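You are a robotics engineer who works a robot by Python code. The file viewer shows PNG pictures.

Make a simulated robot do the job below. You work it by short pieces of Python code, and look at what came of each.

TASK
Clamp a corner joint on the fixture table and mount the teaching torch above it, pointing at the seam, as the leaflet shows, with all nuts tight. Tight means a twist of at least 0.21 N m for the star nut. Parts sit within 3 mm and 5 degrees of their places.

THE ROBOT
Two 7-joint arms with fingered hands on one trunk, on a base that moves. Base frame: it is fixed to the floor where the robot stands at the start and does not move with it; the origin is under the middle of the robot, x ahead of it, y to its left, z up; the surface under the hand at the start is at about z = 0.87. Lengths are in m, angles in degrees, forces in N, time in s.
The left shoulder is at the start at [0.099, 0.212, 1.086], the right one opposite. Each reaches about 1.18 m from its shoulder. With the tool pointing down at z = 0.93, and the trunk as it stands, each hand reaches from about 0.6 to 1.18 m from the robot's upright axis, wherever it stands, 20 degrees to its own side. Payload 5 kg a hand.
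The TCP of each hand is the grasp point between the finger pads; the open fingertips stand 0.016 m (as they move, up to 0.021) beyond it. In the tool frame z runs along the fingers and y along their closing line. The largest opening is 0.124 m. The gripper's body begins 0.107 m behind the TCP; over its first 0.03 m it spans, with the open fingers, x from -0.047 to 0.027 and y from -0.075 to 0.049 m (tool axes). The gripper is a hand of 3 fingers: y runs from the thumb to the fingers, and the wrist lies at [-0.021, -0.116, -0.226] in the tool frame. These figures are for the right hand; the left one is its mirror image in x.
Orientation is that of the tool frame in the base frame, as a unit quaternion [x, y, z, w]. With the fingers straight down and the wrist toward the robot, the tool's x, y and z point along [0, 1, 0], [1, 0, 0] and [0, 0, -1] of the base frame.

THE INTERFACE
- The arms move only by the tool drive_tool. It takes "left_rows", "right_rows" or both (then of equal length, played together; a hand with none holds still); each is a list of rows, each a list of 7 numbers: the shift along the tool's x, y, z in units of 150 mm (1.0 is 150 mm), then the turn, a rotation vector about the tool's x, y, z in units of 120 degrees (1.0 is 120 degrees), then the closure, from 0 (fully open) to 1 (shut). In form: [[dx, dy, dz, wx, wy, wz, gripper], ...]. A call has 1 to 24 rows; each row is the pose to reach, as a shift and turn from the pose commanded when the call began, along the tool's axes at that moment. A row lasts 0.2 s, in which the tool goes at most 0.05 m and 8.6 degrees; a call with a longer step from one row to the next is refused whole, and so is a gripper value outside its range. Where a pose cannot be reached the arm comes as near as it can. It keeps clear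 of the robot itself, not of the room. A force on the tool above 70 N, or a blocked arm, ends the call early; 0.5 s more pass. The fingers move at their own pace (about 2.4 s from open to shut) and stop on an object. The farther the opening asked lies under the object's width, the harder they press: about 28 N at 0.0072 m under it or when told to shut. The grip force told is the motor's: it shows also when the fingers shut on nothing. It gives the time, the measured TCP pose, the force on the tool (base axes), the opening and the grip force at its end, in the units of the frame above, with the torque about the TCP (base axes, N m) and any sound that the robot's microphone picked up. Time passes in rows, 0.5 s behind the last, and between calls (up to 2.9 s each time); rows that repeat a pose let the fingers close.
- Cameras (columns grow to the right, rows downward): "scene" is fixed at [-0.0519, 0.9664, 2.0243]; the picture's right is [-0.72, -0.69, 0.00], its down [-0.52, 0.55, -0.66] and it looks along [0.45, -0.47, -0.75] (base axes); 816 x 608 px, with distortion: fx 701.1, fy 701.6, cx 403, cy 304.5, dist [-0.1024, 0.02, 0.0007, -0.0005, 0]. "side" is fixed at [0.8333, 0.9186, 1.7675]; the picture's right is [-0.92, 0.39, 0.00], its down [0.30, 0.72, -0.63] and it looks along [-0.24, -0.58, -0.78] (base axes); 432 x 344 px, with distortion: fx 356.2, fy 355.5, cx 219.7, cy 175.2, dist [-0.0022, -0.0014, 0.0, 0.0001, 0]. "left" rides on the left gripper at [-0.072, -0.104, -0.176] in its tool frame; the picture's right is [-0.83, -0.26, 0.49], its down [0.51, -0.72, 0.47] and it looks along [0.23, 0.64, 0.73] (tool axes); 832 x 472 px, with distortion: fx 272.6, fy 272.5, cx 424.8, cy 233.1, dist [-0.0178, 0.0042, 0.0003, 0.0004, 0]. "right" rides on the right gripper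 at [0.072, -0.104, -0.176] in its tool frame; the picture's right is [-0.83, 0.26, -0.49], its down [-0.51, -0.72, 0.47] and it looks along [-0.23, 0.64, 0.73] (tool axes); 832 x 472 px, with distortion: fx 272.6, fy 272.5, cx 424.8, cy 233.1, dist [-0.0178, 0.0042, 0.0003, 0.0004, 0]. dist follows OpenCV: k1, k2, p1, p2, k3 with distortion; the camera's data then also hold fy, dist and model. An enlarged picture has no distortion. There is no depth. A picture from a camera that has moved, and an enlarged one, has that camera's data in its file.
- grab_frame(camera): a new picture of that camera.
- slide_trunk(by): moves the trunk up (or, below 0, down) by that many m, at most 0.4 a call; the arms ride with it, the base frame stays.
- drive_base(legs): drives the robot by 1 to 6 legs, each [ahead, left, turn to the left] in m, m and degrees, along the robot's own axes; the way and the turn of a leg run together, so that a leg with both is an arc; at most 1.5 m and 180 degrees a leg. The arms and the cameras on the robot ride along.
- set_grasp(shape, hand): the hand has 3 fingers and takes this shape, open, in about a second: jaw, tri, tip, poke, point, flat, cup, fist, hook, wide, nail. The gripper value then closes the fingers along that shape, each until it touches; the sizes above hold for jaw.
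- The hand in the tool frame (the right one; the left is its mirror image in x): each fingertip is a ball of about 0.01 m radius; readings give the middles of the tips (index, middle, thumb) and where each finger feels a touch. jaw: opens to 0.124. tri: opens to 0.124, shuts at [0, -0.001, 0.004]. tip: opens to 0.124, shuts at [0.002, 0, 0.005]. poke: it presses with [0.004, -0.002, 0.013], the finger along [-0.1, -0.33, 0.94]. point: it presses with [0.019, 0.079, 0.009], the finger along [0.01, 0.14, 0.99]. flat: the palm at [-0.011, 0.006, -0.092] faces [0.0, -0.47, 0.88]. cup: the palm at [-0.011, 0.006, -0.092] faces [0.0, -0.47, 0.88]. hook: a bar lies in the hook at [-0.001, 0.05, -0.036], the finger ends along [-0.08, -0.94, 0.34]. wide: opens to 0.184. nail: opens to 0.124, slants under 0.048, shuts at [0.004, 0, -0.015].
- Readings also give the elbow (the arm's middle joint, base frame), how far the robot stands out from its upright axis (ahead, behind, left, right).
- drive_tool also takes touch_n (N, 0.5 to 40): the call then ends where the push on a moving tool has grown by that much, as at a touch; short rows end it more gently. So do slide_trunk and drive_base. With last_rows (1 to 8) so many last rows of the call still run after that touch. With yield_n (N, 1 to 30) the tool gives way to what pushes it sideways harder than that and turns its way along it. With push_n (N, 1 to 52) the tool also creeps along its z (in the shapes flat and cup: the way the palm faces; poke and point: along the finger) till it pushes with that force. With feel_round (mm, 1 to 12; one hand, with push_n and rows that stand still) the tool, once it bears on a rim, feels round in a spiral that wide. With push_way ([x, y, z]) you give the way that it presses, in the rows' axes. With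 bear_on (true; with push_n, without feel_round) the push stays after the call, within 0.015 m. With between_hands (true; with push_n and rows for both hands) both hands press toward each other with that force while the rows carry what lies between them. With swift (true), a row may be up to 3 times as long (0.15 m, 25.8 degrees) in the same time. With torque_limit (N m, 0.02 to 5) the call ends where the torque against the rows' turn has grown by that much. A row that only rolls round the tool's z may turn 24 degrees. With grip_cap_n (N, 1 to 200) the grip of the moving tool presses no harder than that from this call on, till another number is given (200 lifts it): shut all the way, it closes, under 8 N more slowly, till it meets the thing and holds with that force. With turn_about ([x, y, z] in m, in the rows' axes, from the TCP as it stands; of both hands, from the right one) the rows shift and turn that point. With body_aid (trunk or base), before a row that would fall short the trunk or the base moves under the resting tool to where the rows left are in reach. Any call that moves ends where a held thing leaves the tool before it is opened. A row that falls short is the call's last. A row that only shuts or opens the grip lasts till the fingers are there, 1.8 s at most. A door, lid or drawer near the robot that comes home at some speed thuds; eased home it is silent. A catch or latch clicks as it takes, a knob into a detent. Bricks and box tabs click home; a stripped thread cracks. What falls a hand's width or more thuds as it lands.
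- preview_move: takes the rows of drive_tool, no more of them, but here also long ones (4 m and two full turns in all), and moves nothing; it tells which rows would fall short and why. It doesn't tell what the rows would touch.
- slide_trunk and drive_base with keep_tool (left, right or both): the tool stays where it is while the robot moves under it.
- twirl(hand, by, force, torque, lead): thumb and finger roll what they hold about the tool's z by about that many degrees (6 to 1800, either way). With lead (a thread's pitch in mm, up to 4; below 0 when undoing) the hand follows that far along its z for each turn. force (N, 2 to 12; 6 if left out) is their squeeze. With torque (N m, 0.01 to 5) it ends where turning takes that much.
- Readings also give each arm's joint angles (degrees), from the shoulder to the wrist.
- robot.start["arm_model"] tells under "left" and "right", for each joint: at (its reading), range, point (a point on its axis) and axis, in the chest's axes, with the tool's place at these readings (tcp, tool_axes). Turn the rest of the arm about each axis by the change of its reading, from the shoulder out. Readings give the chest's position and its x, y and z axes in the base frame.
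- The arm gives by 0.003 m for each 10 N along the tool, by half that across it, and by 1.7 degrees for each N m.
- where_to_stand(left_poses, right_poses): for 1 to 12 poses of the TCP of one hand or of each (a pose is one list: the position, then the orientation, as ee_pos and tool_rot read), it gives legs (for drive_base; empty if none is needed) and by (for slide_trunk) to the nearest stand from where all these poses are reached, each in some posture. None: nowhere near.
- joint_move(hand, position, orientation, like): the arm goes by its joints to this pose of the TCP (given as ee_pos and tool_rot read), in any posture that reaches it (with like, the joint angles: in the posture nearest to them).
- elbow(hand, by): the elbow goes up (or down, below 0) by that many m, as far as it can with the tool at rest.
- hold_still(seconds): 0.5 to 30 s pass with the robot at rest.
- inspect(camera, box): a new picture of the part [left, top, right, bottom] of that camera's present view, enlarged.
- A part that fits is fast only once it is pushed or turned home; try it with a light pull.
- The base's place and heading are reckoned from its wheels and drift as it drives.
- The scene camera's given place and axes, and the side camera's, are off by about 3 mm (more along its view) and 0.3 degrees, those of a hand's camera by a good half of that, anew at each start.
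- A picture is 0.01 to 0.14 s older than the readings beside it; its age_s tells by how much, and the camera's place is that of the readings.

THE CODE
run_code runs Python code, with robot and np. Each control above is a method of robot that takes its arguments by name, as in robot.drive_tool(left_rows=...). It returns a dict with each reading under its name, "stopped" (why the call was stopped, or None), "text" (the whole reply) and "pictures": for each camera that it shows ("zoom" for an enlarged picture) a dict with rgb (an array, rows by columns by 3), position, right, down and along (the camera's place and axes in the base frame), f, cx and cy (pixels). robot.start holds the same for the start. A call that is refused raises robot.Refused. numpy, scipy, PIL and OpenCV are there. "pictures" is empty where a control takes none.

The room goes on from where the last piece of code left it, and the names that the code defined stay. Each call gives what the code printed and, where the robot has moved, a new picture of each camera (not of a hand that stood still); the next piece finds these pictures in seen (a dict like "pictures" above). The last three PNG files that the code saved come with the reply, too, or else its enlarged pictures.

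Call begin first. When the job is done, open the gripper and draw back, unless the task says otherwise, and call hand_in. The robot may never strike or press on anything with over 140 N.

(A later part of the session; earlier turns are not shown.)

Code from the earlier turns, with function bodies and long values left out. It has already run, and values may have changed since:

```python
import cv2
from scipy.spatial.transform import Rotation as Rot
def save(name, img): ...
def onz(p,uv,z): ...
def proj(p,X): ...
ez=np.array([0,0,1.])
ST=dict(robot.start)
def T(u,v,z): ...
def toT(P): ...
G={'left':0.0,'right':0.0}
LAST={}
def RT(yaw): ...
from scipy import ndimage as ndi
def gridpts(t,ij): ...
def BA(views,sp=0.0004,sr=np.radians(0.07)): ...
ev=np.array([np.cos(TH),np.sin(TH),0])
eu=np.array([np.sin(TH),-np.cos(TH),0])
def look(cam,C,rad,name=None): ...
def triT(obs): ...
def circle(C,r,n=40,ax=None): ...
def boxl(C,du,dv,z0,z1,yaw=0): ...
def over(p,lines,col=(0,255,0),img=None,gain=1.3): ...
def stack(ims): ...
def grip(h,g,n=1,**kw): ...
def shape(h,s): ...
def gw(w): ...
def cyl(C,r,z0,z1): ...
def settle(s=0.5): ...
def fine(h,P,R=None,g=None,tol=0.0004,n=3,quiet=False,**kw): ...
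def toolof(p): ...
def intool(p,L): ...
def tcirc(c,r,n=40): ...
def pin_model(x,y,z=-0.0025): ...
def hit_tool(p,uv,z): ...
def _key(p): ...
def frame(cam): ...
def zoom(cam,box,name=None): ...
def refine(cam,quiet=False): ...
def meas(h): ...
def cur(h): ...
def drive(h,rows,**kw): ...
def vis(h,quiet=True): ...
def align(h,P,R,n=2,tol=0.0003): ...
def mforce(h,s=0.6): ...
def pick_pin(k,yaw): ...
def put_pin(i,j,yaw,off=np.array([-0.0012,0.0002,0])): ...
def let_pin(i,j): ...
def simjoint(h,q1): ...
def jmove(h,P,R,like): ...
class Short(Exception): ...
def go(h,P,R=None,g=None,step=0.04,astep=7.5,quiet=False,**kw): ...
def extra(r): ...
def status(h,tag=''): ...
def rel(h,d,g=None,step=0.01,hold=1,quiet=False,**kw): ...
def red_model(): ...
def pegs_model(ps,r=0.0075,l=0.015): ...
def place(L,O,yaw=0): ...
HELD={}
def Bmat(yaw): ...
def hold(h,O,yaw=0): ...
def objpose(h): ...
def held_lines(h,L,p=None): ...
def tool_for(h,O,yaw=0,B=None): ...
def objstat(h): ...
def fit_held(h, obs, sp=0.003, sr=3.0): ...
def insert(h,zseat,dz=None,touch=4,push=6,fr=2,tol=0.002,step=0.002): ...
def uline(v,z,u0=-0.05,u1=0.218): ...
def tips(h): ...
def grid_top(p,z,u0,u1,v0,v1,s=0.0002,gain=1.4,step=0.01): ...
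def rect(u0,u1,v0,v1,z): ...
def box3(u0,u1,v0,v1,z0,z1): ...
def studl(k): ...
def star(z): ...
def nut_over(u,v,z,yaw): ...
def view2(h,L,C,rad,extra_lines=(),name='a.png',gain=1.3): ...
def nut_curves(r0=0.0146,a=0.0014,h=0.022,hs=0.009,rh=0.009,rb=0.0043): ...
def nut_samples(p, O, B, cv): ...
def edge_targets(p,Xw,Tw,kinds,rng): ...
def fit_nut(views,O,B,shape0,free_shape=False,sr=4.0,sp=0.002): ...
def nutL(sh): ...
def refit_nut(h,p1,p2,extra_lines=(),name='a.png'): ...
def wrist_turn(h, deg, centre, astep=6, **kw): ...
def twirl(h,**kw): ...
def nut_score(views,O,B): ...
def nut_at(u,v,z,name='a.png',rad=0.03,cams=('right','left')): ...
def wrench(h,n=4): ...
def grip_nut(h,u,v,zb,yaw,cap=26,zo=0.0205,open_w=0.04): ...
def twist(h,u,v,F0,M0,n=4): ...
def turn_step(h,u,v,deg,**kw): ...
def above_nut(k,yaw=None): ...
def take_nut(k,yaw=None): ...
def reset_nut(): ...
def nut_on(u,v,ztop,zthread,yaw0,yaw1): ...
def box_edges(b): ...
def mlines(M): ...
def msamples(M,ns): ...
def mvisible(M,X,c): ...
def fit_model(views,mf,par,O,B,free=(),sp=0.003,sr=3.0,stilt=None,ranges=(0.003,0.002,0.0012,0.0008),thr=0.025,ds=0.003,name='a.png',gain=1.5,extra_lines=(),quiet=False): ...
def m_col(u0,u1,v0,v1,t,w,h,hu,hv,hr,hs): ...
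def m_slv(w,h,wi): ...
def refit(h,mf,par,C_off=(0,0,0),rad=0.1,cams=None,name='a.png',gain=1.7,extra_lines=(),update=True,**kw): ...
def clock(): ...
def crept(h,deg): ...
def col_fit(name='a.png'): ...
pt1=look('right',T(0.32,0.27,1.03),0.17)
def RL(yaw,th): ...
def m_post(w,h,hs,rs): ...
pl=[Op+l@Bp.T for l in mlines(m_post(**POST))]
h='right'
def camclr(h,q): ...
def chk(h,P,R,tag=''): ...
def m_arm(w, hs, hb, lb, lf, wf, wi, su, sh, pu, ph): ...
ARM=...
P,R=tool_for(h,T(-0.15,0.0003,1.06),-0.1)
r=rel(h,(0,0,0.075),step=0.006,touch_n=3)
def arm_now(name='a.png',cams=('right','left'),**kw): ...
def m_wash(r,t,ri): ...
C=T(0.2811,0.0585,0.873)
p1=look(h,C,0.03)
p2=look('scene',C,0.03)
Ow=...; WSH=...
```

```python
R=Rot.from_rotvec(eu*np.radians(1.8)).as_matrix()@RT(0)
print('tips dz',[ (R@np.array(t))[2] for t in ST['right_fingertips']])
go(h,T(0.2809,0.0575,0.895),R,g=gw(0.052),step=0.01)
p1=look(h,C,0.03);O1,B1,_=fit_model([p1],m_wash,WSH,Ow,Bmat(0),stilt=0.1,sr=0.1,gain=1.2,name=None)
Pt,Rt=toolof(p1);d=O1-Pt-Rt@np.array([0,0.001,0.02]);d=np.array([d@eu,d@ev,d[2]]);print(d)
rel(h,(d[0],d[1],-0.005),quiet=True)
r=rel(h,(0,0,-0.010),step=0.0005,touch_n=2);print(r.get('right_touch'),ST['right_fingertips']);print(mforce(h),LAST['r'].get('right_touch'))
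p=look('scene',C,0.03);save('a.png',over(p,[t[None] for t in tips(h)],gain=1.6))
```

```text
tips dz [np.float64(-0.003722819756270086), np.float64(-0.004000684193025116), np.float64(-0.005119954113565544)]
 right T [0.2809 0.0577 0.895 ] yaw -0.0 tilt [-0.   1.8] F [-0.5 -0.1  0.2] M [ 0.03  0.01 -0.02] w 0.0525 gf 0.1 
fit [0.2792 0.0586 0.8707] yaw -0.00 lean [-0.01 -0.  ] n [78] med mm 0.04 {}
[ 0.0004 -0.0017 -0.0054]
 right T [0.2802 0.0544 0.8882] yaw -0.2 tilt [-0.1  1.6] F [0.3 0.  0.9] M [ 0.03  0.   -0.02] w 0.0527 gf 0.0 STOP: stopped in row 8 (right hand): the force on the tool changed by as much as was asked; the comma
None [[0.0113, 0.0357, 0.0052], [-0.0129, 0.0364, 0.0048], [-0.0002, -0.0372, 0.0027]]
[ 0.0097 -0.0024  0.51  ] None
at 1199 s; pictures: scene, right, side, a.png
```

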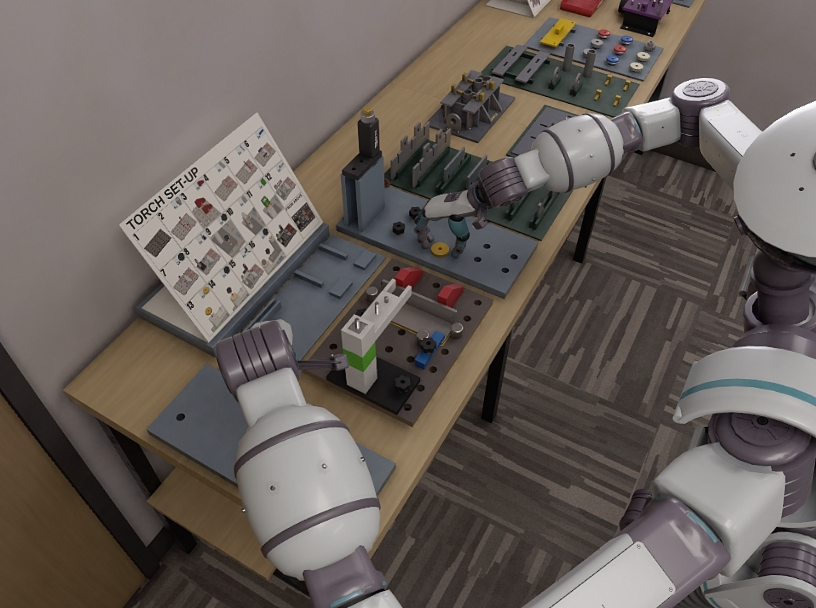

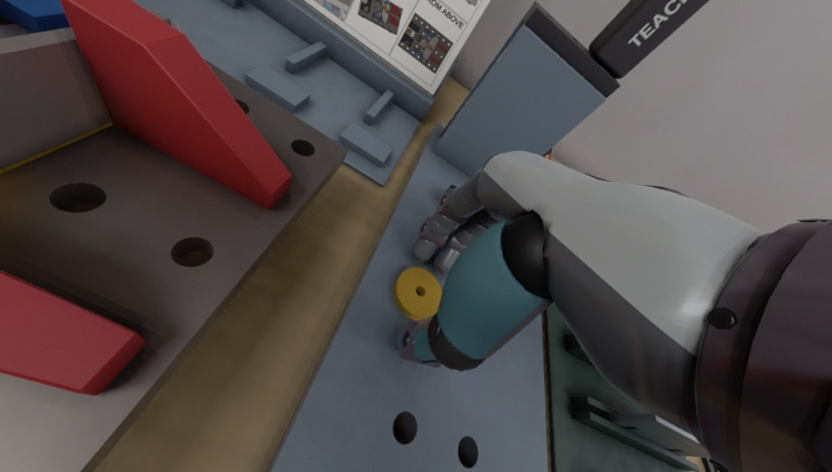

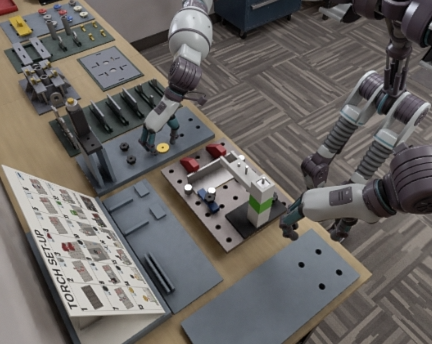

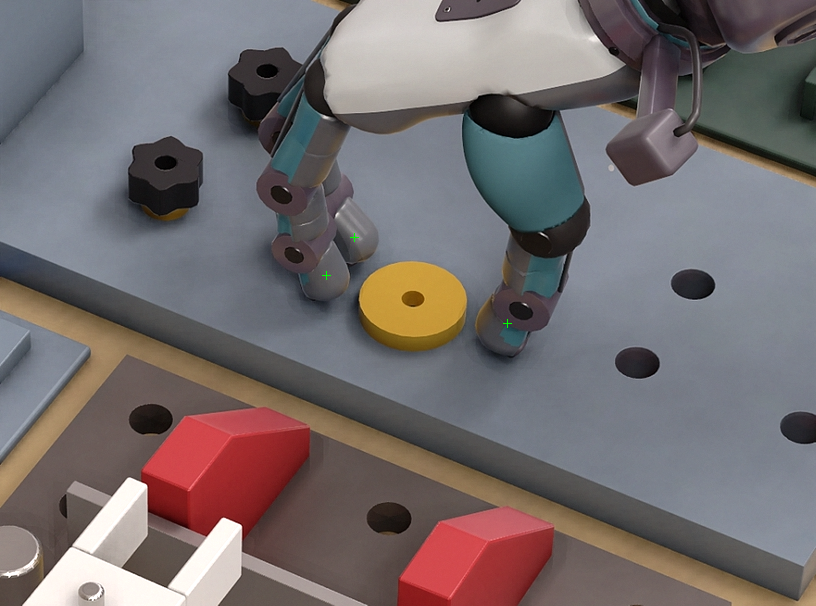

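```python
for k in range(7):
    rel(h,(0,0,-0.0006),quiet=True);F=mforce(h);print(np.round(toT(cur(h)[0]),4),np.round(F,2),np.round(toT(np.array(ST['right_ft_torque'])+T(0,0,0)),3),LAST['r'].get('right_touch'))
    if F[2]>2.5:break
```

```text
[0.2802 0.0544 0.8876] [0.13 0.12 2.04] [-0.07   0.007  0.   ] [None, None, [0.0053, -0.042, 0.0161]]
[0.2802 0.0544 0.887 ] [-0.49  0.66  2.85] [-0.151  0.058 -0.01 ] [None, None, [0.0057, -0.0399, 0.0165]]
at 1202 s; pictures: scene, side
```

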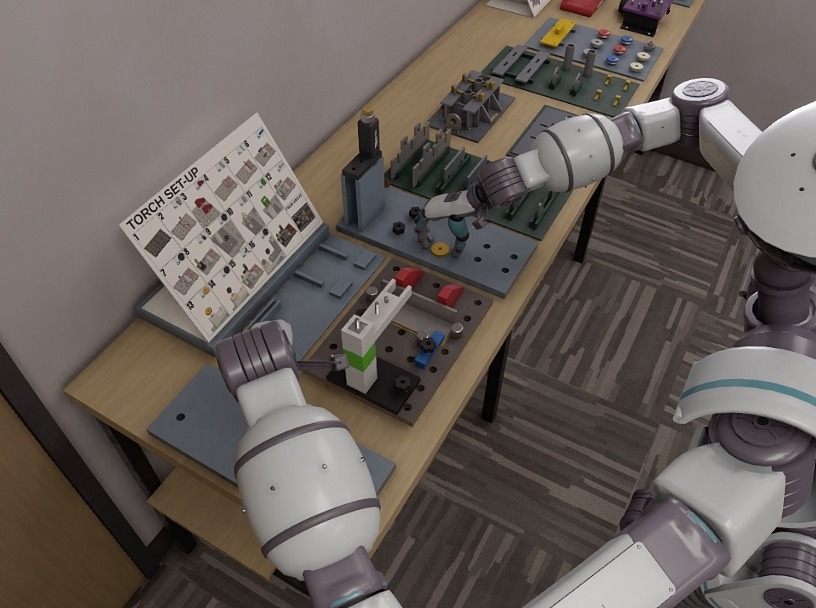

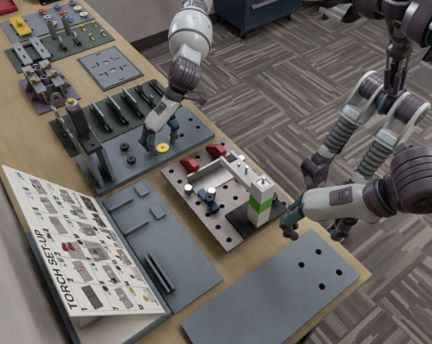

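```python
go(h,T(0.2809,0.0575,0.93),0,step=0.01)
shape(h,'nail')
ims=[]
for w in(0.052,0.046,0.040):
    grip(h,gw(w),3);print(w,ST['right_grip_width'],ST['right_fingertips'])
    P,R=cur(h);p=look('scene',P,0.03);ims.append(over(p,[t[None] for t in tips(h)],gain=1.6)[130:480])
save('a.png',stack(ims))
```

```text
right T [0.2809 0.0577 0.9298] yaw 0.0 tilt [-0.  0.] F [-0.4 -0.  -0.2] M [ 0.01 -0.04  0.  ] w 0.0517 gf 0.0 
0.052 0.0512 [[0.0028, 0.036, -0.0118], [-0.0138, -0.004, -0.0567], [0.0016, -0.0359, -0.013]]
0.046 0.0448 [[0.0033, 0.0327, -0.0145], [-0.0127, -0.0051, -0.0568], [0.0026, -0.0329, -0.0159]]
0.04 0.0388 [[0.0043, 0.0293, -0.0149], [-0.0125, -0.0038, -0.0576], [0.0025, -0.0296, -0.0155]]
at 1209 s; pictures: scene, right, side, a.png
```

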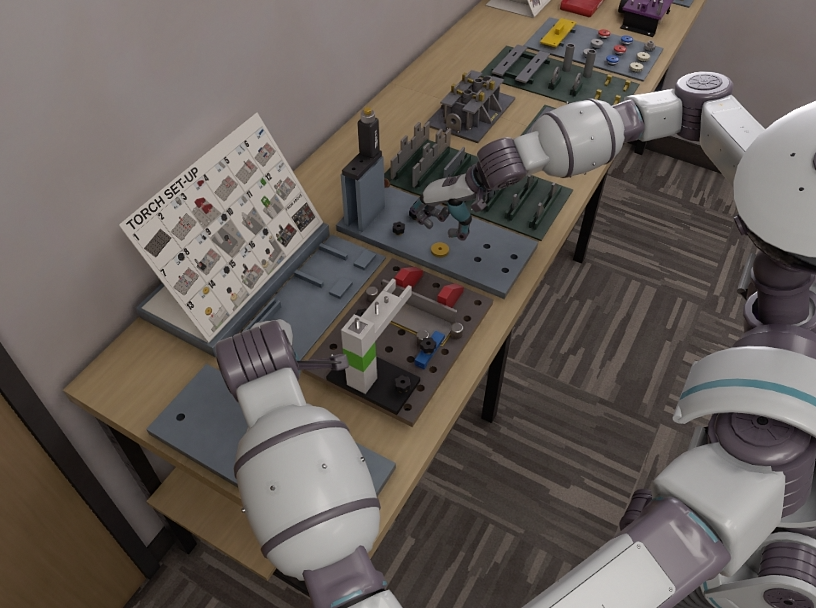

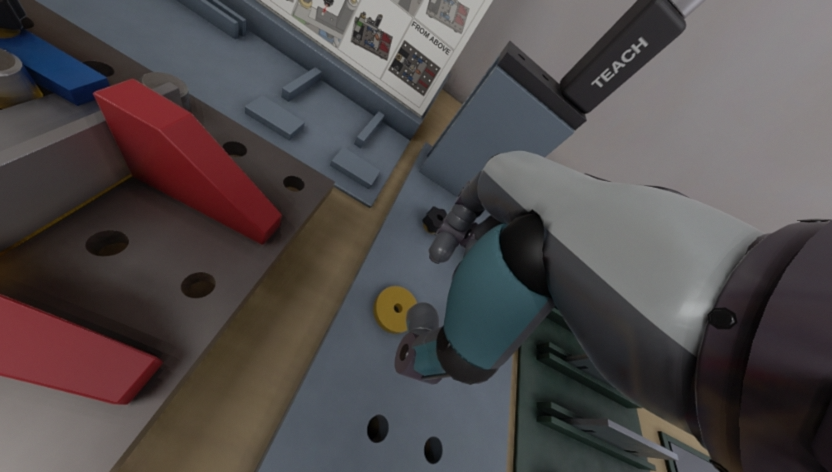

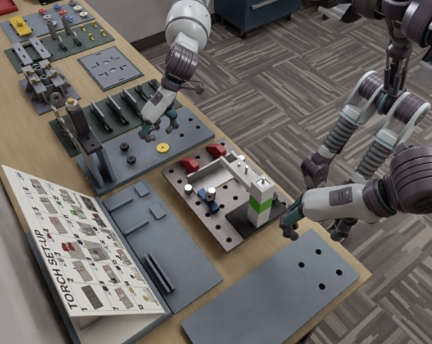

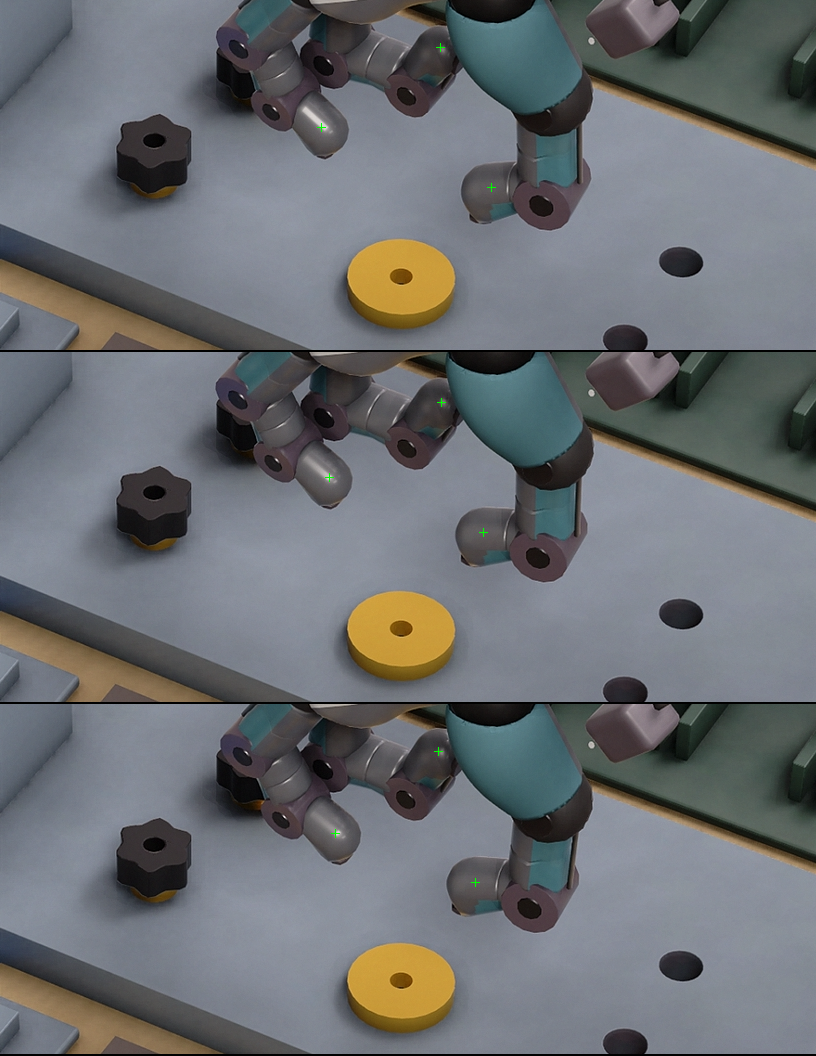

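```python
grip(h,gw(0.050),3);print(ST['right_grip_width'],ST['right_fingertips'])
R=RT(0)
go(h,T(0.2809,0.0575,0.885)-R@np.array([0.003,0,0]),R,step=0.01)
p1=look(h,C,0.035);O1,B1,_=fit_model([p1],m_wash,WSH,Ow,Bmat(0),stilt=0.1,sr=0.1,gain=1.2,name='b.png')
Pt,Rt=toolof(p1);d=O1-Pt-Rt@np.array([0.003,0.0,0.0]);d=np.array([d@eu,d@ev,d[2]]);print(d)
rel(h,(d[0],d[1],-0.008),step=0.002,touch_n=3)
r=rel(h,(0,0,-0.012),step=0.001,touch_n=3);print(r.get('right_touch'),ST['right_fingertips']);print(mforce(h),LAST['r'].get('right_touch'))
p=look('scene',C,0.03);save('a.png',over(p,[t[None] for t in tips(h)],gain=1.6))
```

```text
0.0499 [[0.0033, 0.0353, -0.0127], [-0.0125, -0.0038, -0.0576], [0.0026, -0.0347, -0.0143]]
 right T [0.2838 0.0577 0.885 ] yaw 0.0 tilt [-0.  0.] F [-0.1 -0.2 -0.4] M [-0.   -0.01  0.01] w 0.0499 gf 0.0 
fit [0.2792 0.0579 0.8699] yaw 0.00 lean [-0.    0.01] n [69] med mm 0.04 {}
[-0.0007 -0.0005 -0.0145]
 right T [0.2832 0.0573 0.877 ] yaw 0.0 tilt [-0.  0.] F [-0.7 -0.2  0.6] M [0. 0. 0.] w 0.0499 gf 0.0 
 right T [0.2832 0.0576 0.8675] yaw 0.2 tilt [-0.1  0.3] F [ 0.5 -0.1  1.6] M [-0.    0.04  0.01] w 0.0498 gf 0.1 STOP: stopped in row 12 (right hand): the force on the tool changed by as much as was asked; the comm
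[[0.0073, 0.0298, -0.0015], None, None] [[0.0033, 0.0353, -0.0127], [-0.0125, -0.0038, -0.0576], [0.0026, -0.0347, -0.0143]]
[ 0.1114 -0.5525  1.38  ] [[0.0073, 0.0298, -0.0015], None, None]
at 1216 s; pictures: scene, right, side, b.png, a.png
```

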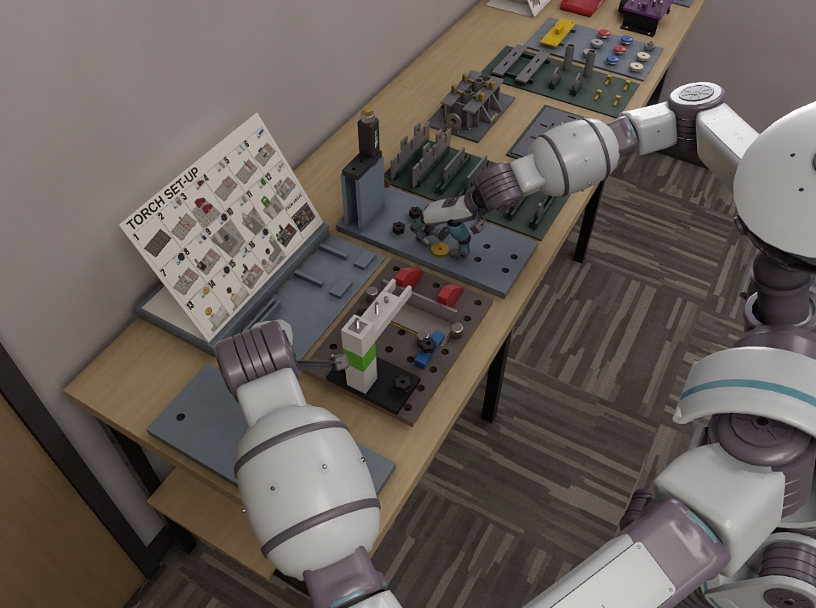

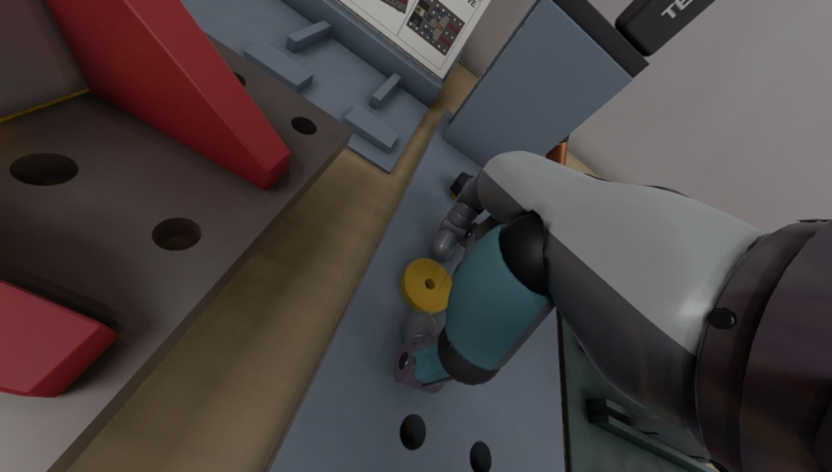

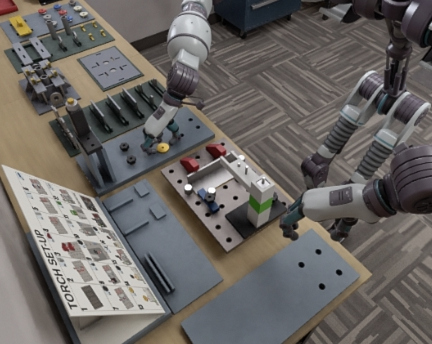

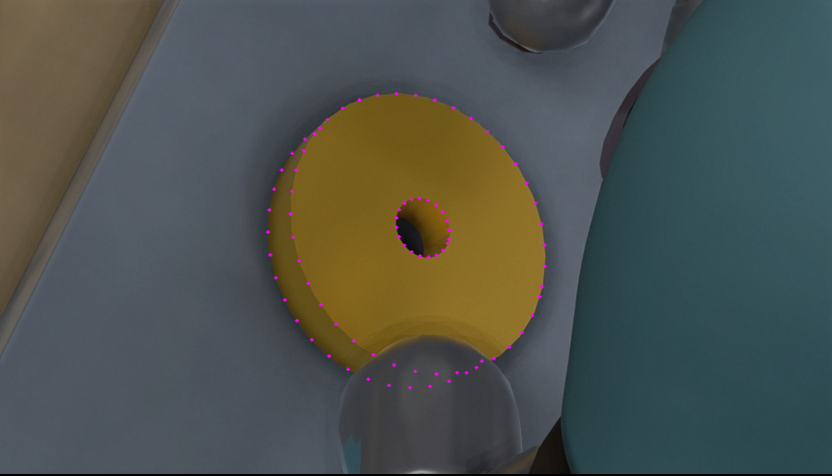

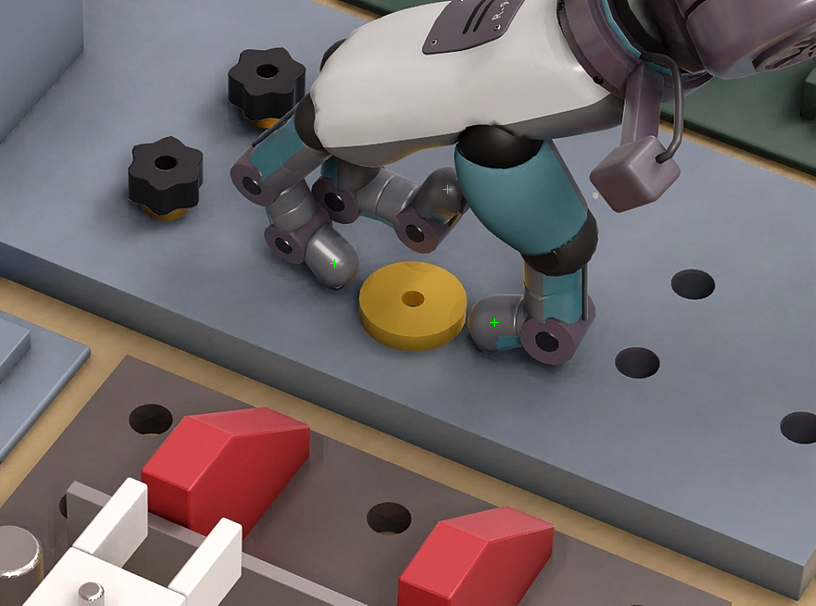

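```python
r=drive(h,[[0,0,0,0,0,0,G[h]]]*3,push_n=3);extra(r);status(h);print(r.get('right_touch'))
r=drive(h,[[0,0,0,0,0,0,1.0]]*6,push_n=3,grip_cap_n=6);extra(r);status(h);print(r.get('right_touch'),ST['right_fingertips'])
r=rel(h,(0,0,0.006),step=0.003);print(r.get('right_touch'),ST['right_fingertips']);print(mforce(h))
p1=look(h,C,0.035);p2=look('scene',C,0.03)
O1,B1,_=fit_model([p1,p2],m_wash,WSH,Ow+ez*0.005,Bmat(0),stilt=10,sr=0.1,gain=1.3)
```

```text
right T [0.2834 0.0586 0.8671] yaw 0.2 tilt [-0.1  0.5] F [0.1 0.5 2. ] M [ 0.05 -0.    0.01] w 0.0499 gf 0.0 
[[0.007, 0.0313, -0.0018], None, None]
 right T [0.2842 0.0597 0.8672] yaw 0.2 tilt [-0.1  0.3] F [ 1.  -1.2  4.5] M [-0.    0.04  0.03] w 0.0344 gf 4.8 
[[0.0033, 0.0204, -0.0099], None, [0.0029, -0.0217, -0.0101]] [[0.0044, 0.0266, -0.014], [-0.0134, -0.0043, -0.0673], [0.0023, -0.0282, -0.0166]]
 right T [0.2842 0.0597 0.8732] yaw 0.2 tilt [-0.1  0.3] F [-0.9 -1.2 -1. ] M [ 0.    0.   -0.04] w 0.0332 gf 5.7 
[[0.0014, 0.02, -0.0072], None, [-0.0005, -0.02, -0.0062]] [[0.0037, 0.0259, -0.0145], [-0.0129, -0.0025, -0.069], [0.0025, -0.0283, -0.0159]]
[ 0.0537 -0.075  -1.    ]
fit [0.2801 0.0582 0.8717] yaw 0.09 lean [-1.24  8.02] n [42, 73] med mm 0.21 {}
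at 1221 s; pictures: scene, right, side, a.png
```

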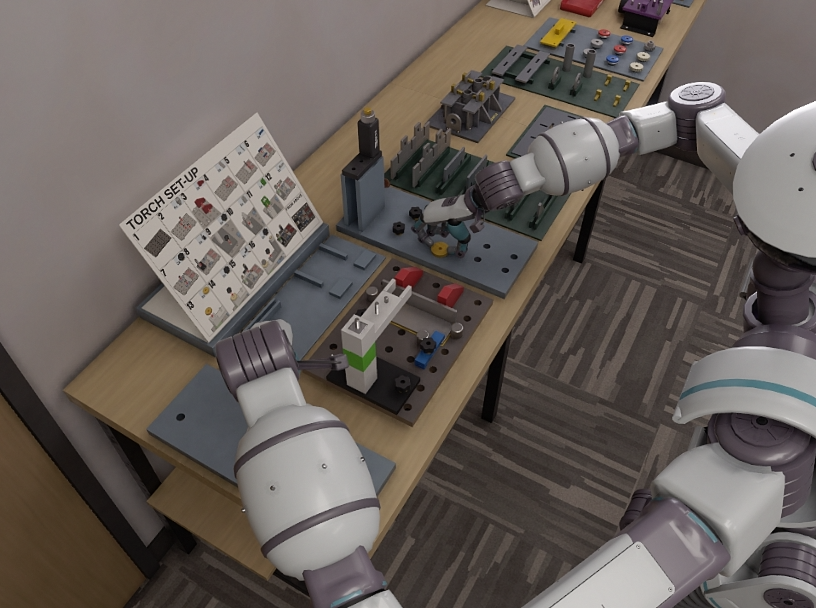

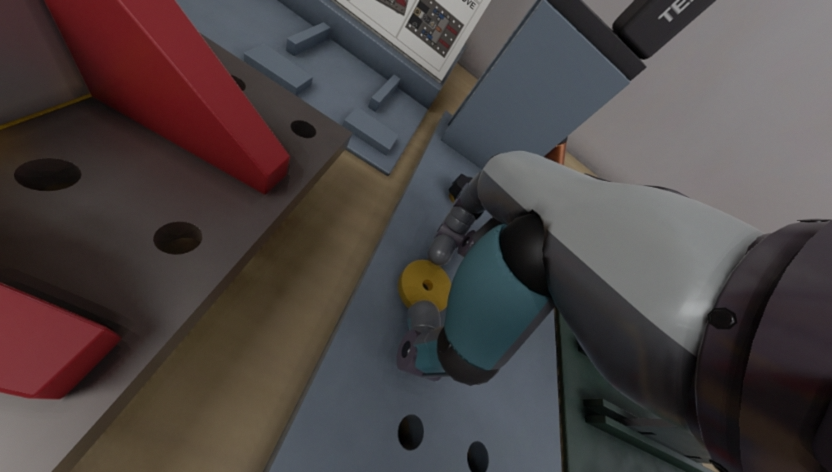

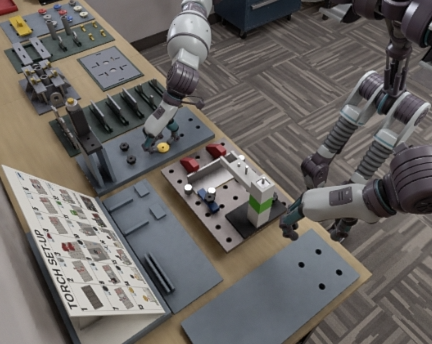

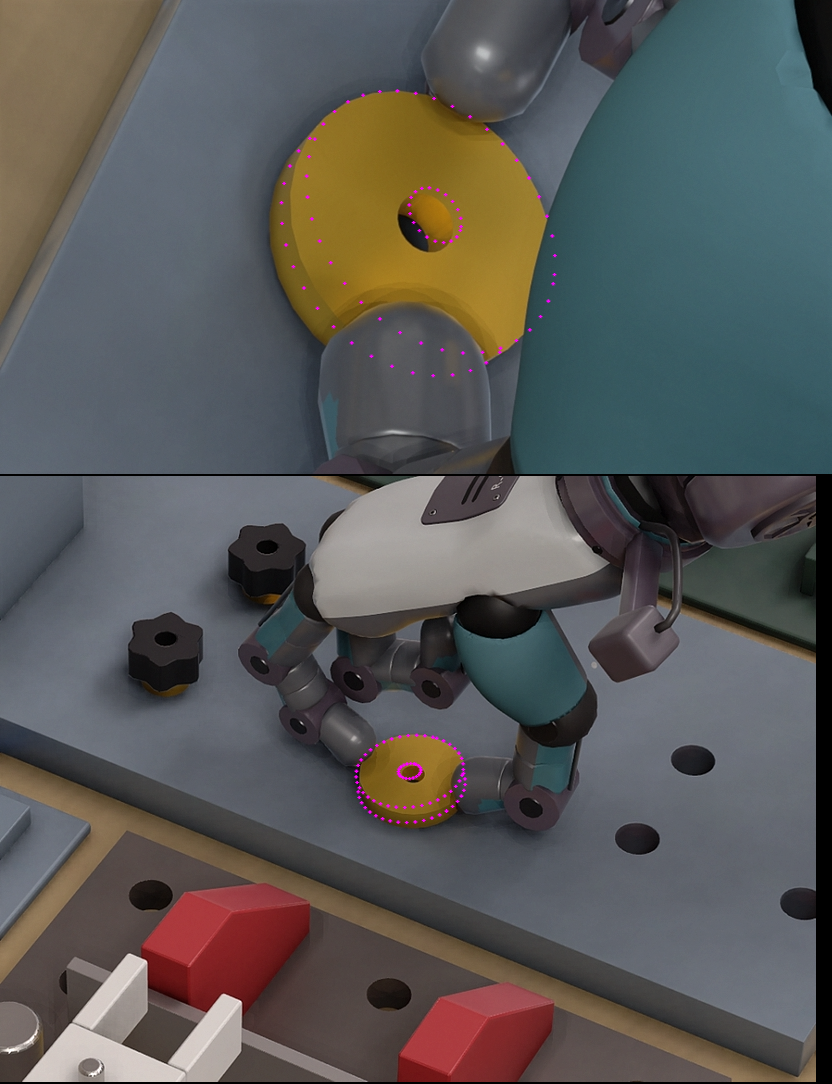

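```python
def wfit(O,cams=('right','scene'),name='a.png',rad=0.035,extra_lines=()):
    ps=[look(c,O+ez*0.004,rad) for c in cams];best=None
    for dz in(-0.003,0,0.003):
        O1,B1,_=fit_model(ps,m_wash,WSH,O+ez*dz,Bmat(0),stilt=10,sr=0.1,name=None,quiet=True)
        sc=0
        for p in ps:
            M=m_wash(**WSH);X,_=msamples(M,[0,0,0]);ok=mvisible(M,X,B1.T@(np.array(p['position'])-O1));uv=proj(p,O1+X[ok]@B1.T)
            g=cv2.GaussianBlur(p['rgb'].astype(np.float32),(0,0),1.2);mg=np.sqrt(sum(cv2.Sobel(g[...,c],cv2.CV_32F,1,0)**2+cv2.Sobel(g[...,c],cv2.CV_32F,0,1)**2 for c in range(3)))
            sc+=np.sqrt(ndi.map_coordinates(mg,[uv[:,1],uv[:,0]],order=1,mode='nearest')).mean()
        if best is None or sc>best[0]:best=(sc,O1,B1)
    O1,B1,_=fit_model(ps,m_wash,WSH,best[1],best[2],stilt=10,sr=0.1,name=name,gain=1.3,ranges=(0.0012,0.0008),extra_lines=extra_lines)
    P,R=cur('right');HELD['right']=(R.T@(O1-P),R.T@B1);print('   in tool',np.round(HELD['right'][0],4))
    return O1,B1
O1,B1=wfit(Ow+ez*0.002)
r=rel(h,(0,0,0.006),step=0.003);print(r.get('right_touch'))
O1,B1=wfit(objpose(h)[0])
print(mforce(h,5),LAST['r'].get('right_touch'),ST['right_grasp_force'])
O1,B1=wfit(objpose(h)[0])
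```

```text
fit [0.2792 0.0571 0.8719] yaw 0.01 lean [-3.53  0.43] n [62, 76] med mm 0.03 {}
   in tool [ 0.0049 -0.0026  0.0013]
 right T [0.2841 0.0597 0.8791] yaw 0.2 tilt [-0.1  0.3] F [ 0.9 -0.8 -0.6] M [ 0.   -0.02  0.02] w 0.0328 gf 6.1 
[[-0.0002, 0.0199, -0.0063], None, [0.0008, -0.0203, -0.0064]]
fit [0.2809 0.0583 0.8762] yaw -0.74 lean [-16.77  -2.92] n [60, 78] med mm 0.19 {}
   in tool [ 0.0032 -0.0014  0.003 ]
[ 0.0649  0.1385 -0.47  ] [[-0.0002, 0.0199, -0.0063], None, [0.0008, -0.0203, -0.0064]] 5.9
fit [0.2808 0.0586 0.8755] yaw -0.11 lean [-15.31  -0.84] n [65, 75] med mm 0.18 {}
   in tool [ 0.0033 -0.0011  0.0037]
at 1227 s; pictures: scene, right, side, a.png
```

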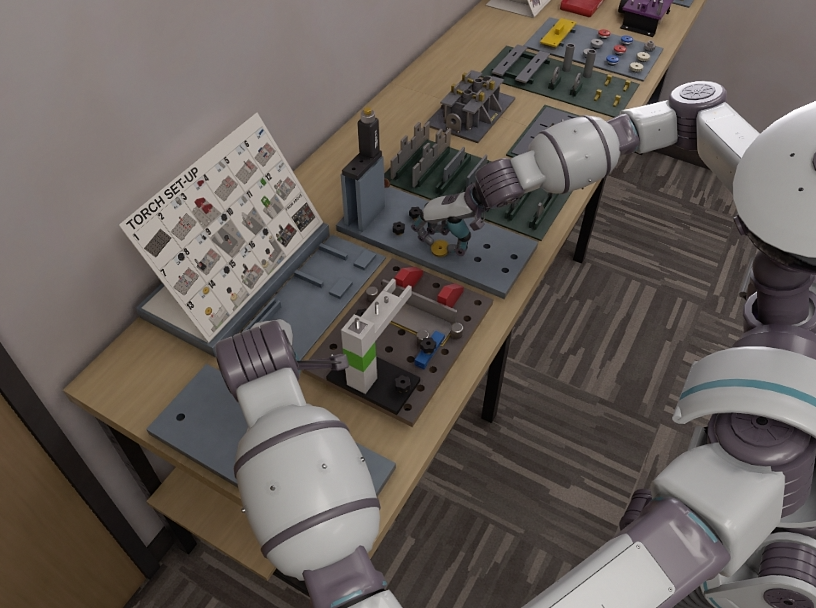

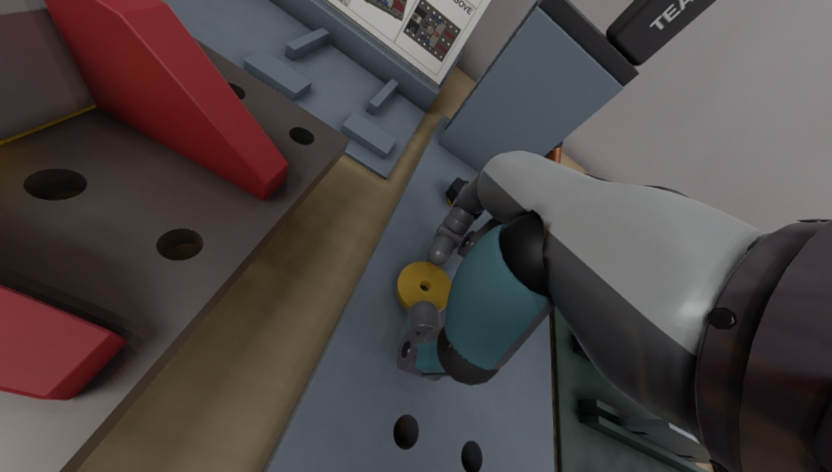

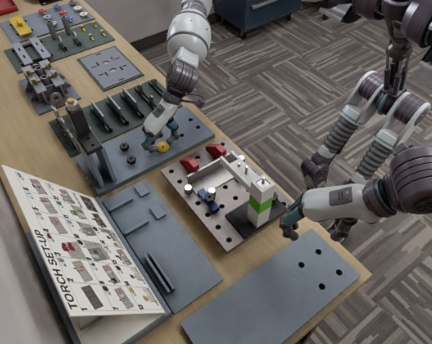

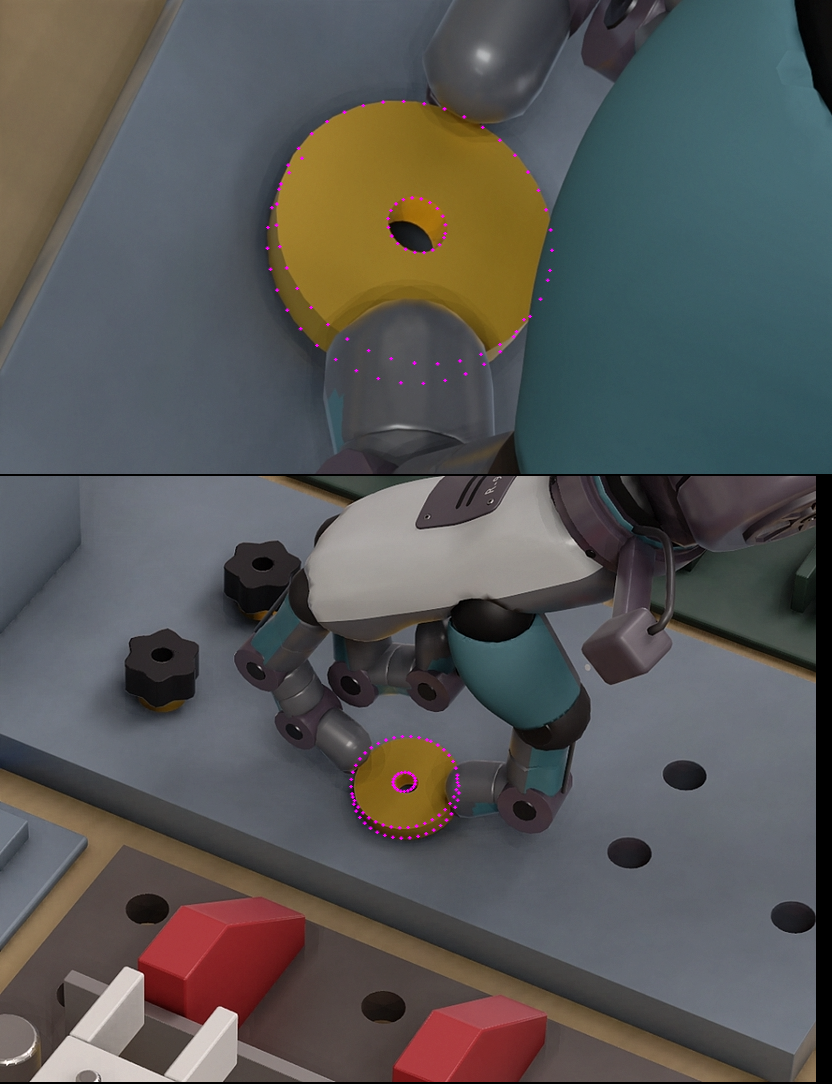

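```python
r=rel(h,(0,0,-0.0085),step=0.001,touch_n=2.5)
grip(h,gw(0.052),3);status(h)
rel(h,(0,0,0.06),step=0.01,quiet=True)
vis(h);p1=look(h,C,0.035);p2=look('scene',C,0.03)
Ow,Bw,_=fit_model([p1,p2],m_wash,WSH,Ow,Bmat(0),stilt=0.3,sr=0.1,gain=1.3,ranges=(0.005,0.003,0.002,0.001))
# the stand
print('stand foot',toT(onz(pt1,np.array([[269,290.]]),0.8692)[0]),toT(onz(pt1,np.array([[364,343.]]),0.8692)[0]))
```

```text
right T [0.2828 0.0588 0.8707] yaw 0.2 tilt [-0.1  0.3] F [ 0.1 -0.4 -0.4] M [-0.02  0.01  0.02] w 0.0319 gf 6.2 STOP: stopped in row 9 (right hand): the force on the tool changed by as much as was asked; the comma
 right T [0.2828 0.0588 0.8707] yaw 0.2 tilt [-0.1  0.3] F [-0.1 -0.2  0.2] M [ 0.   -0.02  0.02] w 0.0517 gf 0.0 
fit [0.2796 0.0582 0.8693] yaw 0.00 lean [ 0.07 -0.13] n [76, 82] med mm 0.08 {}
stand foot [0.2462 0.2484 0.8692] [0.3495 0.2524 0.8692]
at 1233 s; pictures: scene, right, side, a.png
```

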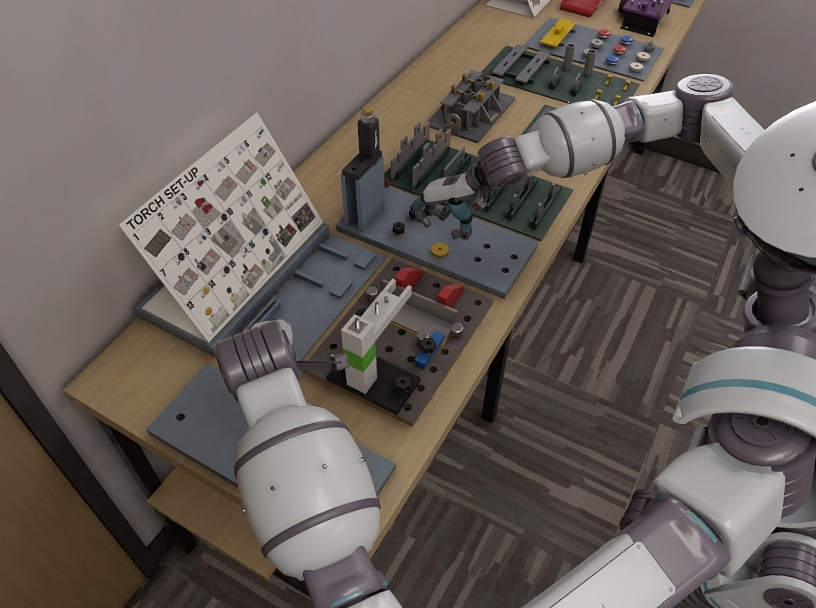

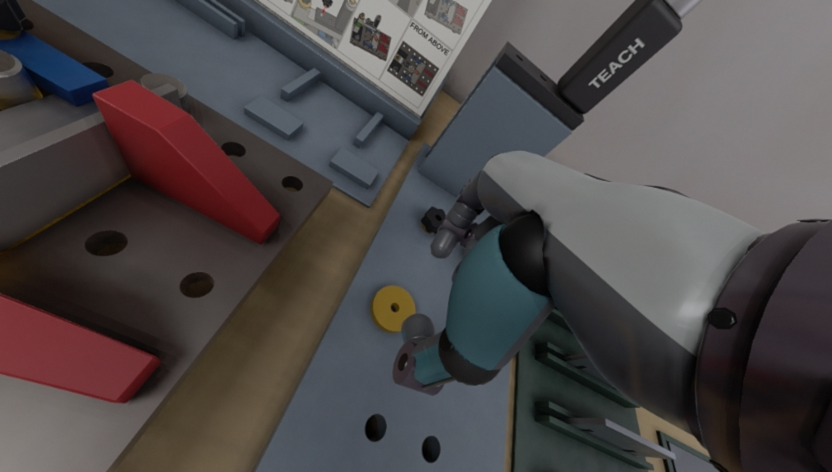

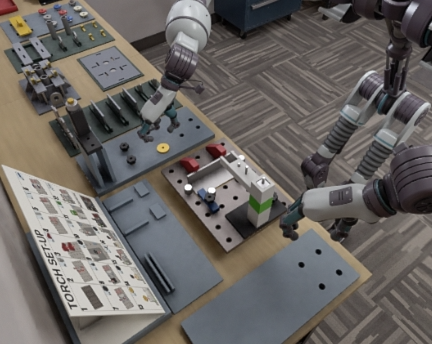

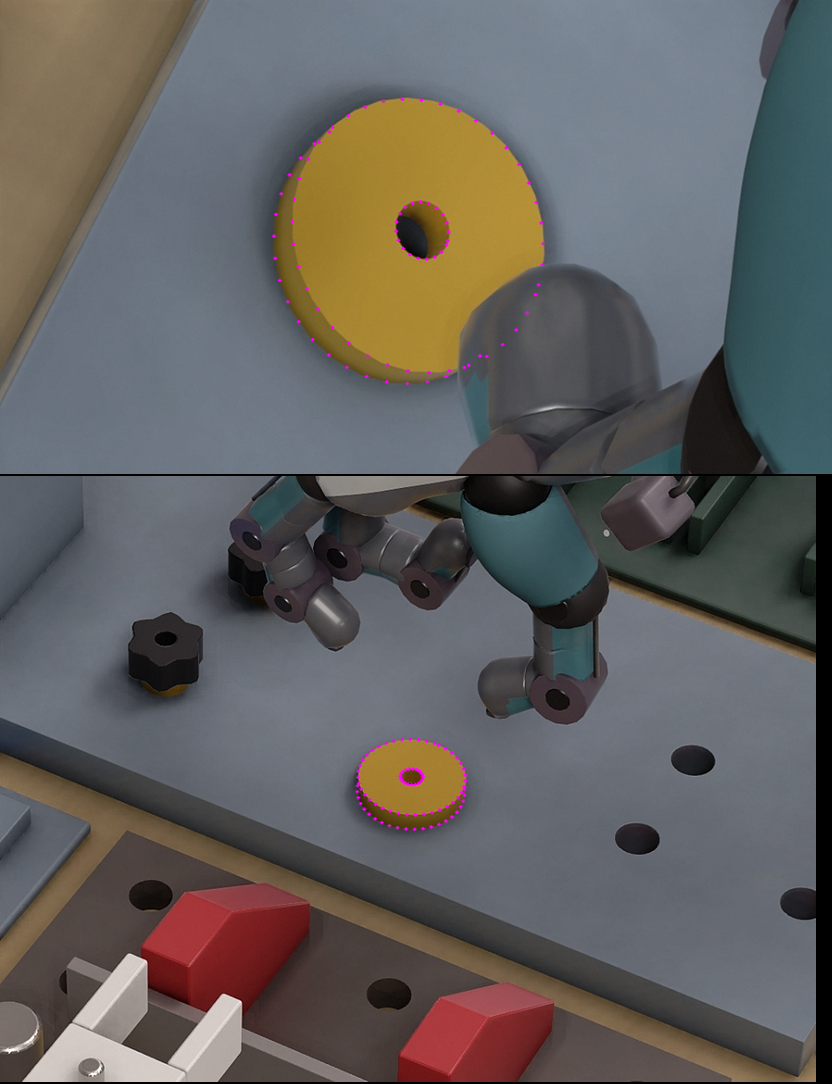

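```python
rel(h,(0.03,0,0.05),step=0.02,quiet=True)
shape(h,'tip');grip(h,gw(0.044),3)
take_nut('C');status(h)
P,R=tool_for(h,T(0.36,0.05,0.885),3);go(h,P+ez*0.05,R);go(h,P,R,step=0.01)
r=rel(h,(0,0,-0.02),step=0.001,touch_n=2.5)
grip(h,gw(0.044),3);rel(h,(0,0,0.04),step=0.005)
print(nut_at(0.36,0.05,0.8692,cams=('right',)))
```

```text
refine: no holes
nut fit: n 92 median res mm 0.05
nut fit: n 92 median res mm 0.05
to go [-0.0012  0.0001 -0.0348]
 right T [0.3561 0.1662 0.8901] yaw 1.9 tilt [-0.  0.] F [0.1 0.3 0.2] M [-0.01 -0.02 -0.03] w 0.0257 gf 11.9 
[[0.0019, 0.022, 0.0048], [-0.013, -0.0038, -0.0685], [-0.0009, -0.0234, 0.0034]] [[0.0026, 0.0147, 0.0054], None, [-0.0008, -0.0153, 0.0037]]
 right T [0.3557 0.1661 1.0224] yaw 2.0 tilt [-0.   0.1] F [ 0.3  0.  -0.6] M [-0.04 -0.01 -0.01] w 0.0242 gf 12.4 
 right T [0.3625 0.0509 0.9559] yaw 0.1 tilt [-0.  0.] F [-0.4  0.3 -0.6] M [-0.01  0.01 -0.03] w 0.0242 gf 11.9 
 right T [0.3628 0.0502 0.9058] yaw 0.0 tilt [-0.  0.] F [ 0.2 -0.4 -0.4] M [-0.    0.02  0.  ] w 0.0242 gf 12.4 
 right T [0.3633 0.0506 0.8916] yaw 0.2 tilt [-0.1 -0.1] F [ 0.5 -0.5  0.9] M [ 0.04 -0.01  0.  ] w 0.0242 gf 12.4 STOP: stopped in row 19 (right hand): the force on the tool changed by as much as was asked; the comm
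 right T [0.3632 0.0506 0.9316] yaw 0.2 tilt [-0.1 -0.1] F [-0.8 -0.1 -0.4] M [-0.01 -0.01 -0.02] w 0.0433 gf 0.1 
refine: few holes 2
nut at [0.3607 0.0493 0.8705] yaw 5.4 lean [-0.1 -0.5] score 0.22
(array([0.3607, 0.0493, 0.8705]), np.float64(5.4344756195736545))
at 1259 s; pictures: scene, right, side, b.png, a.png
```

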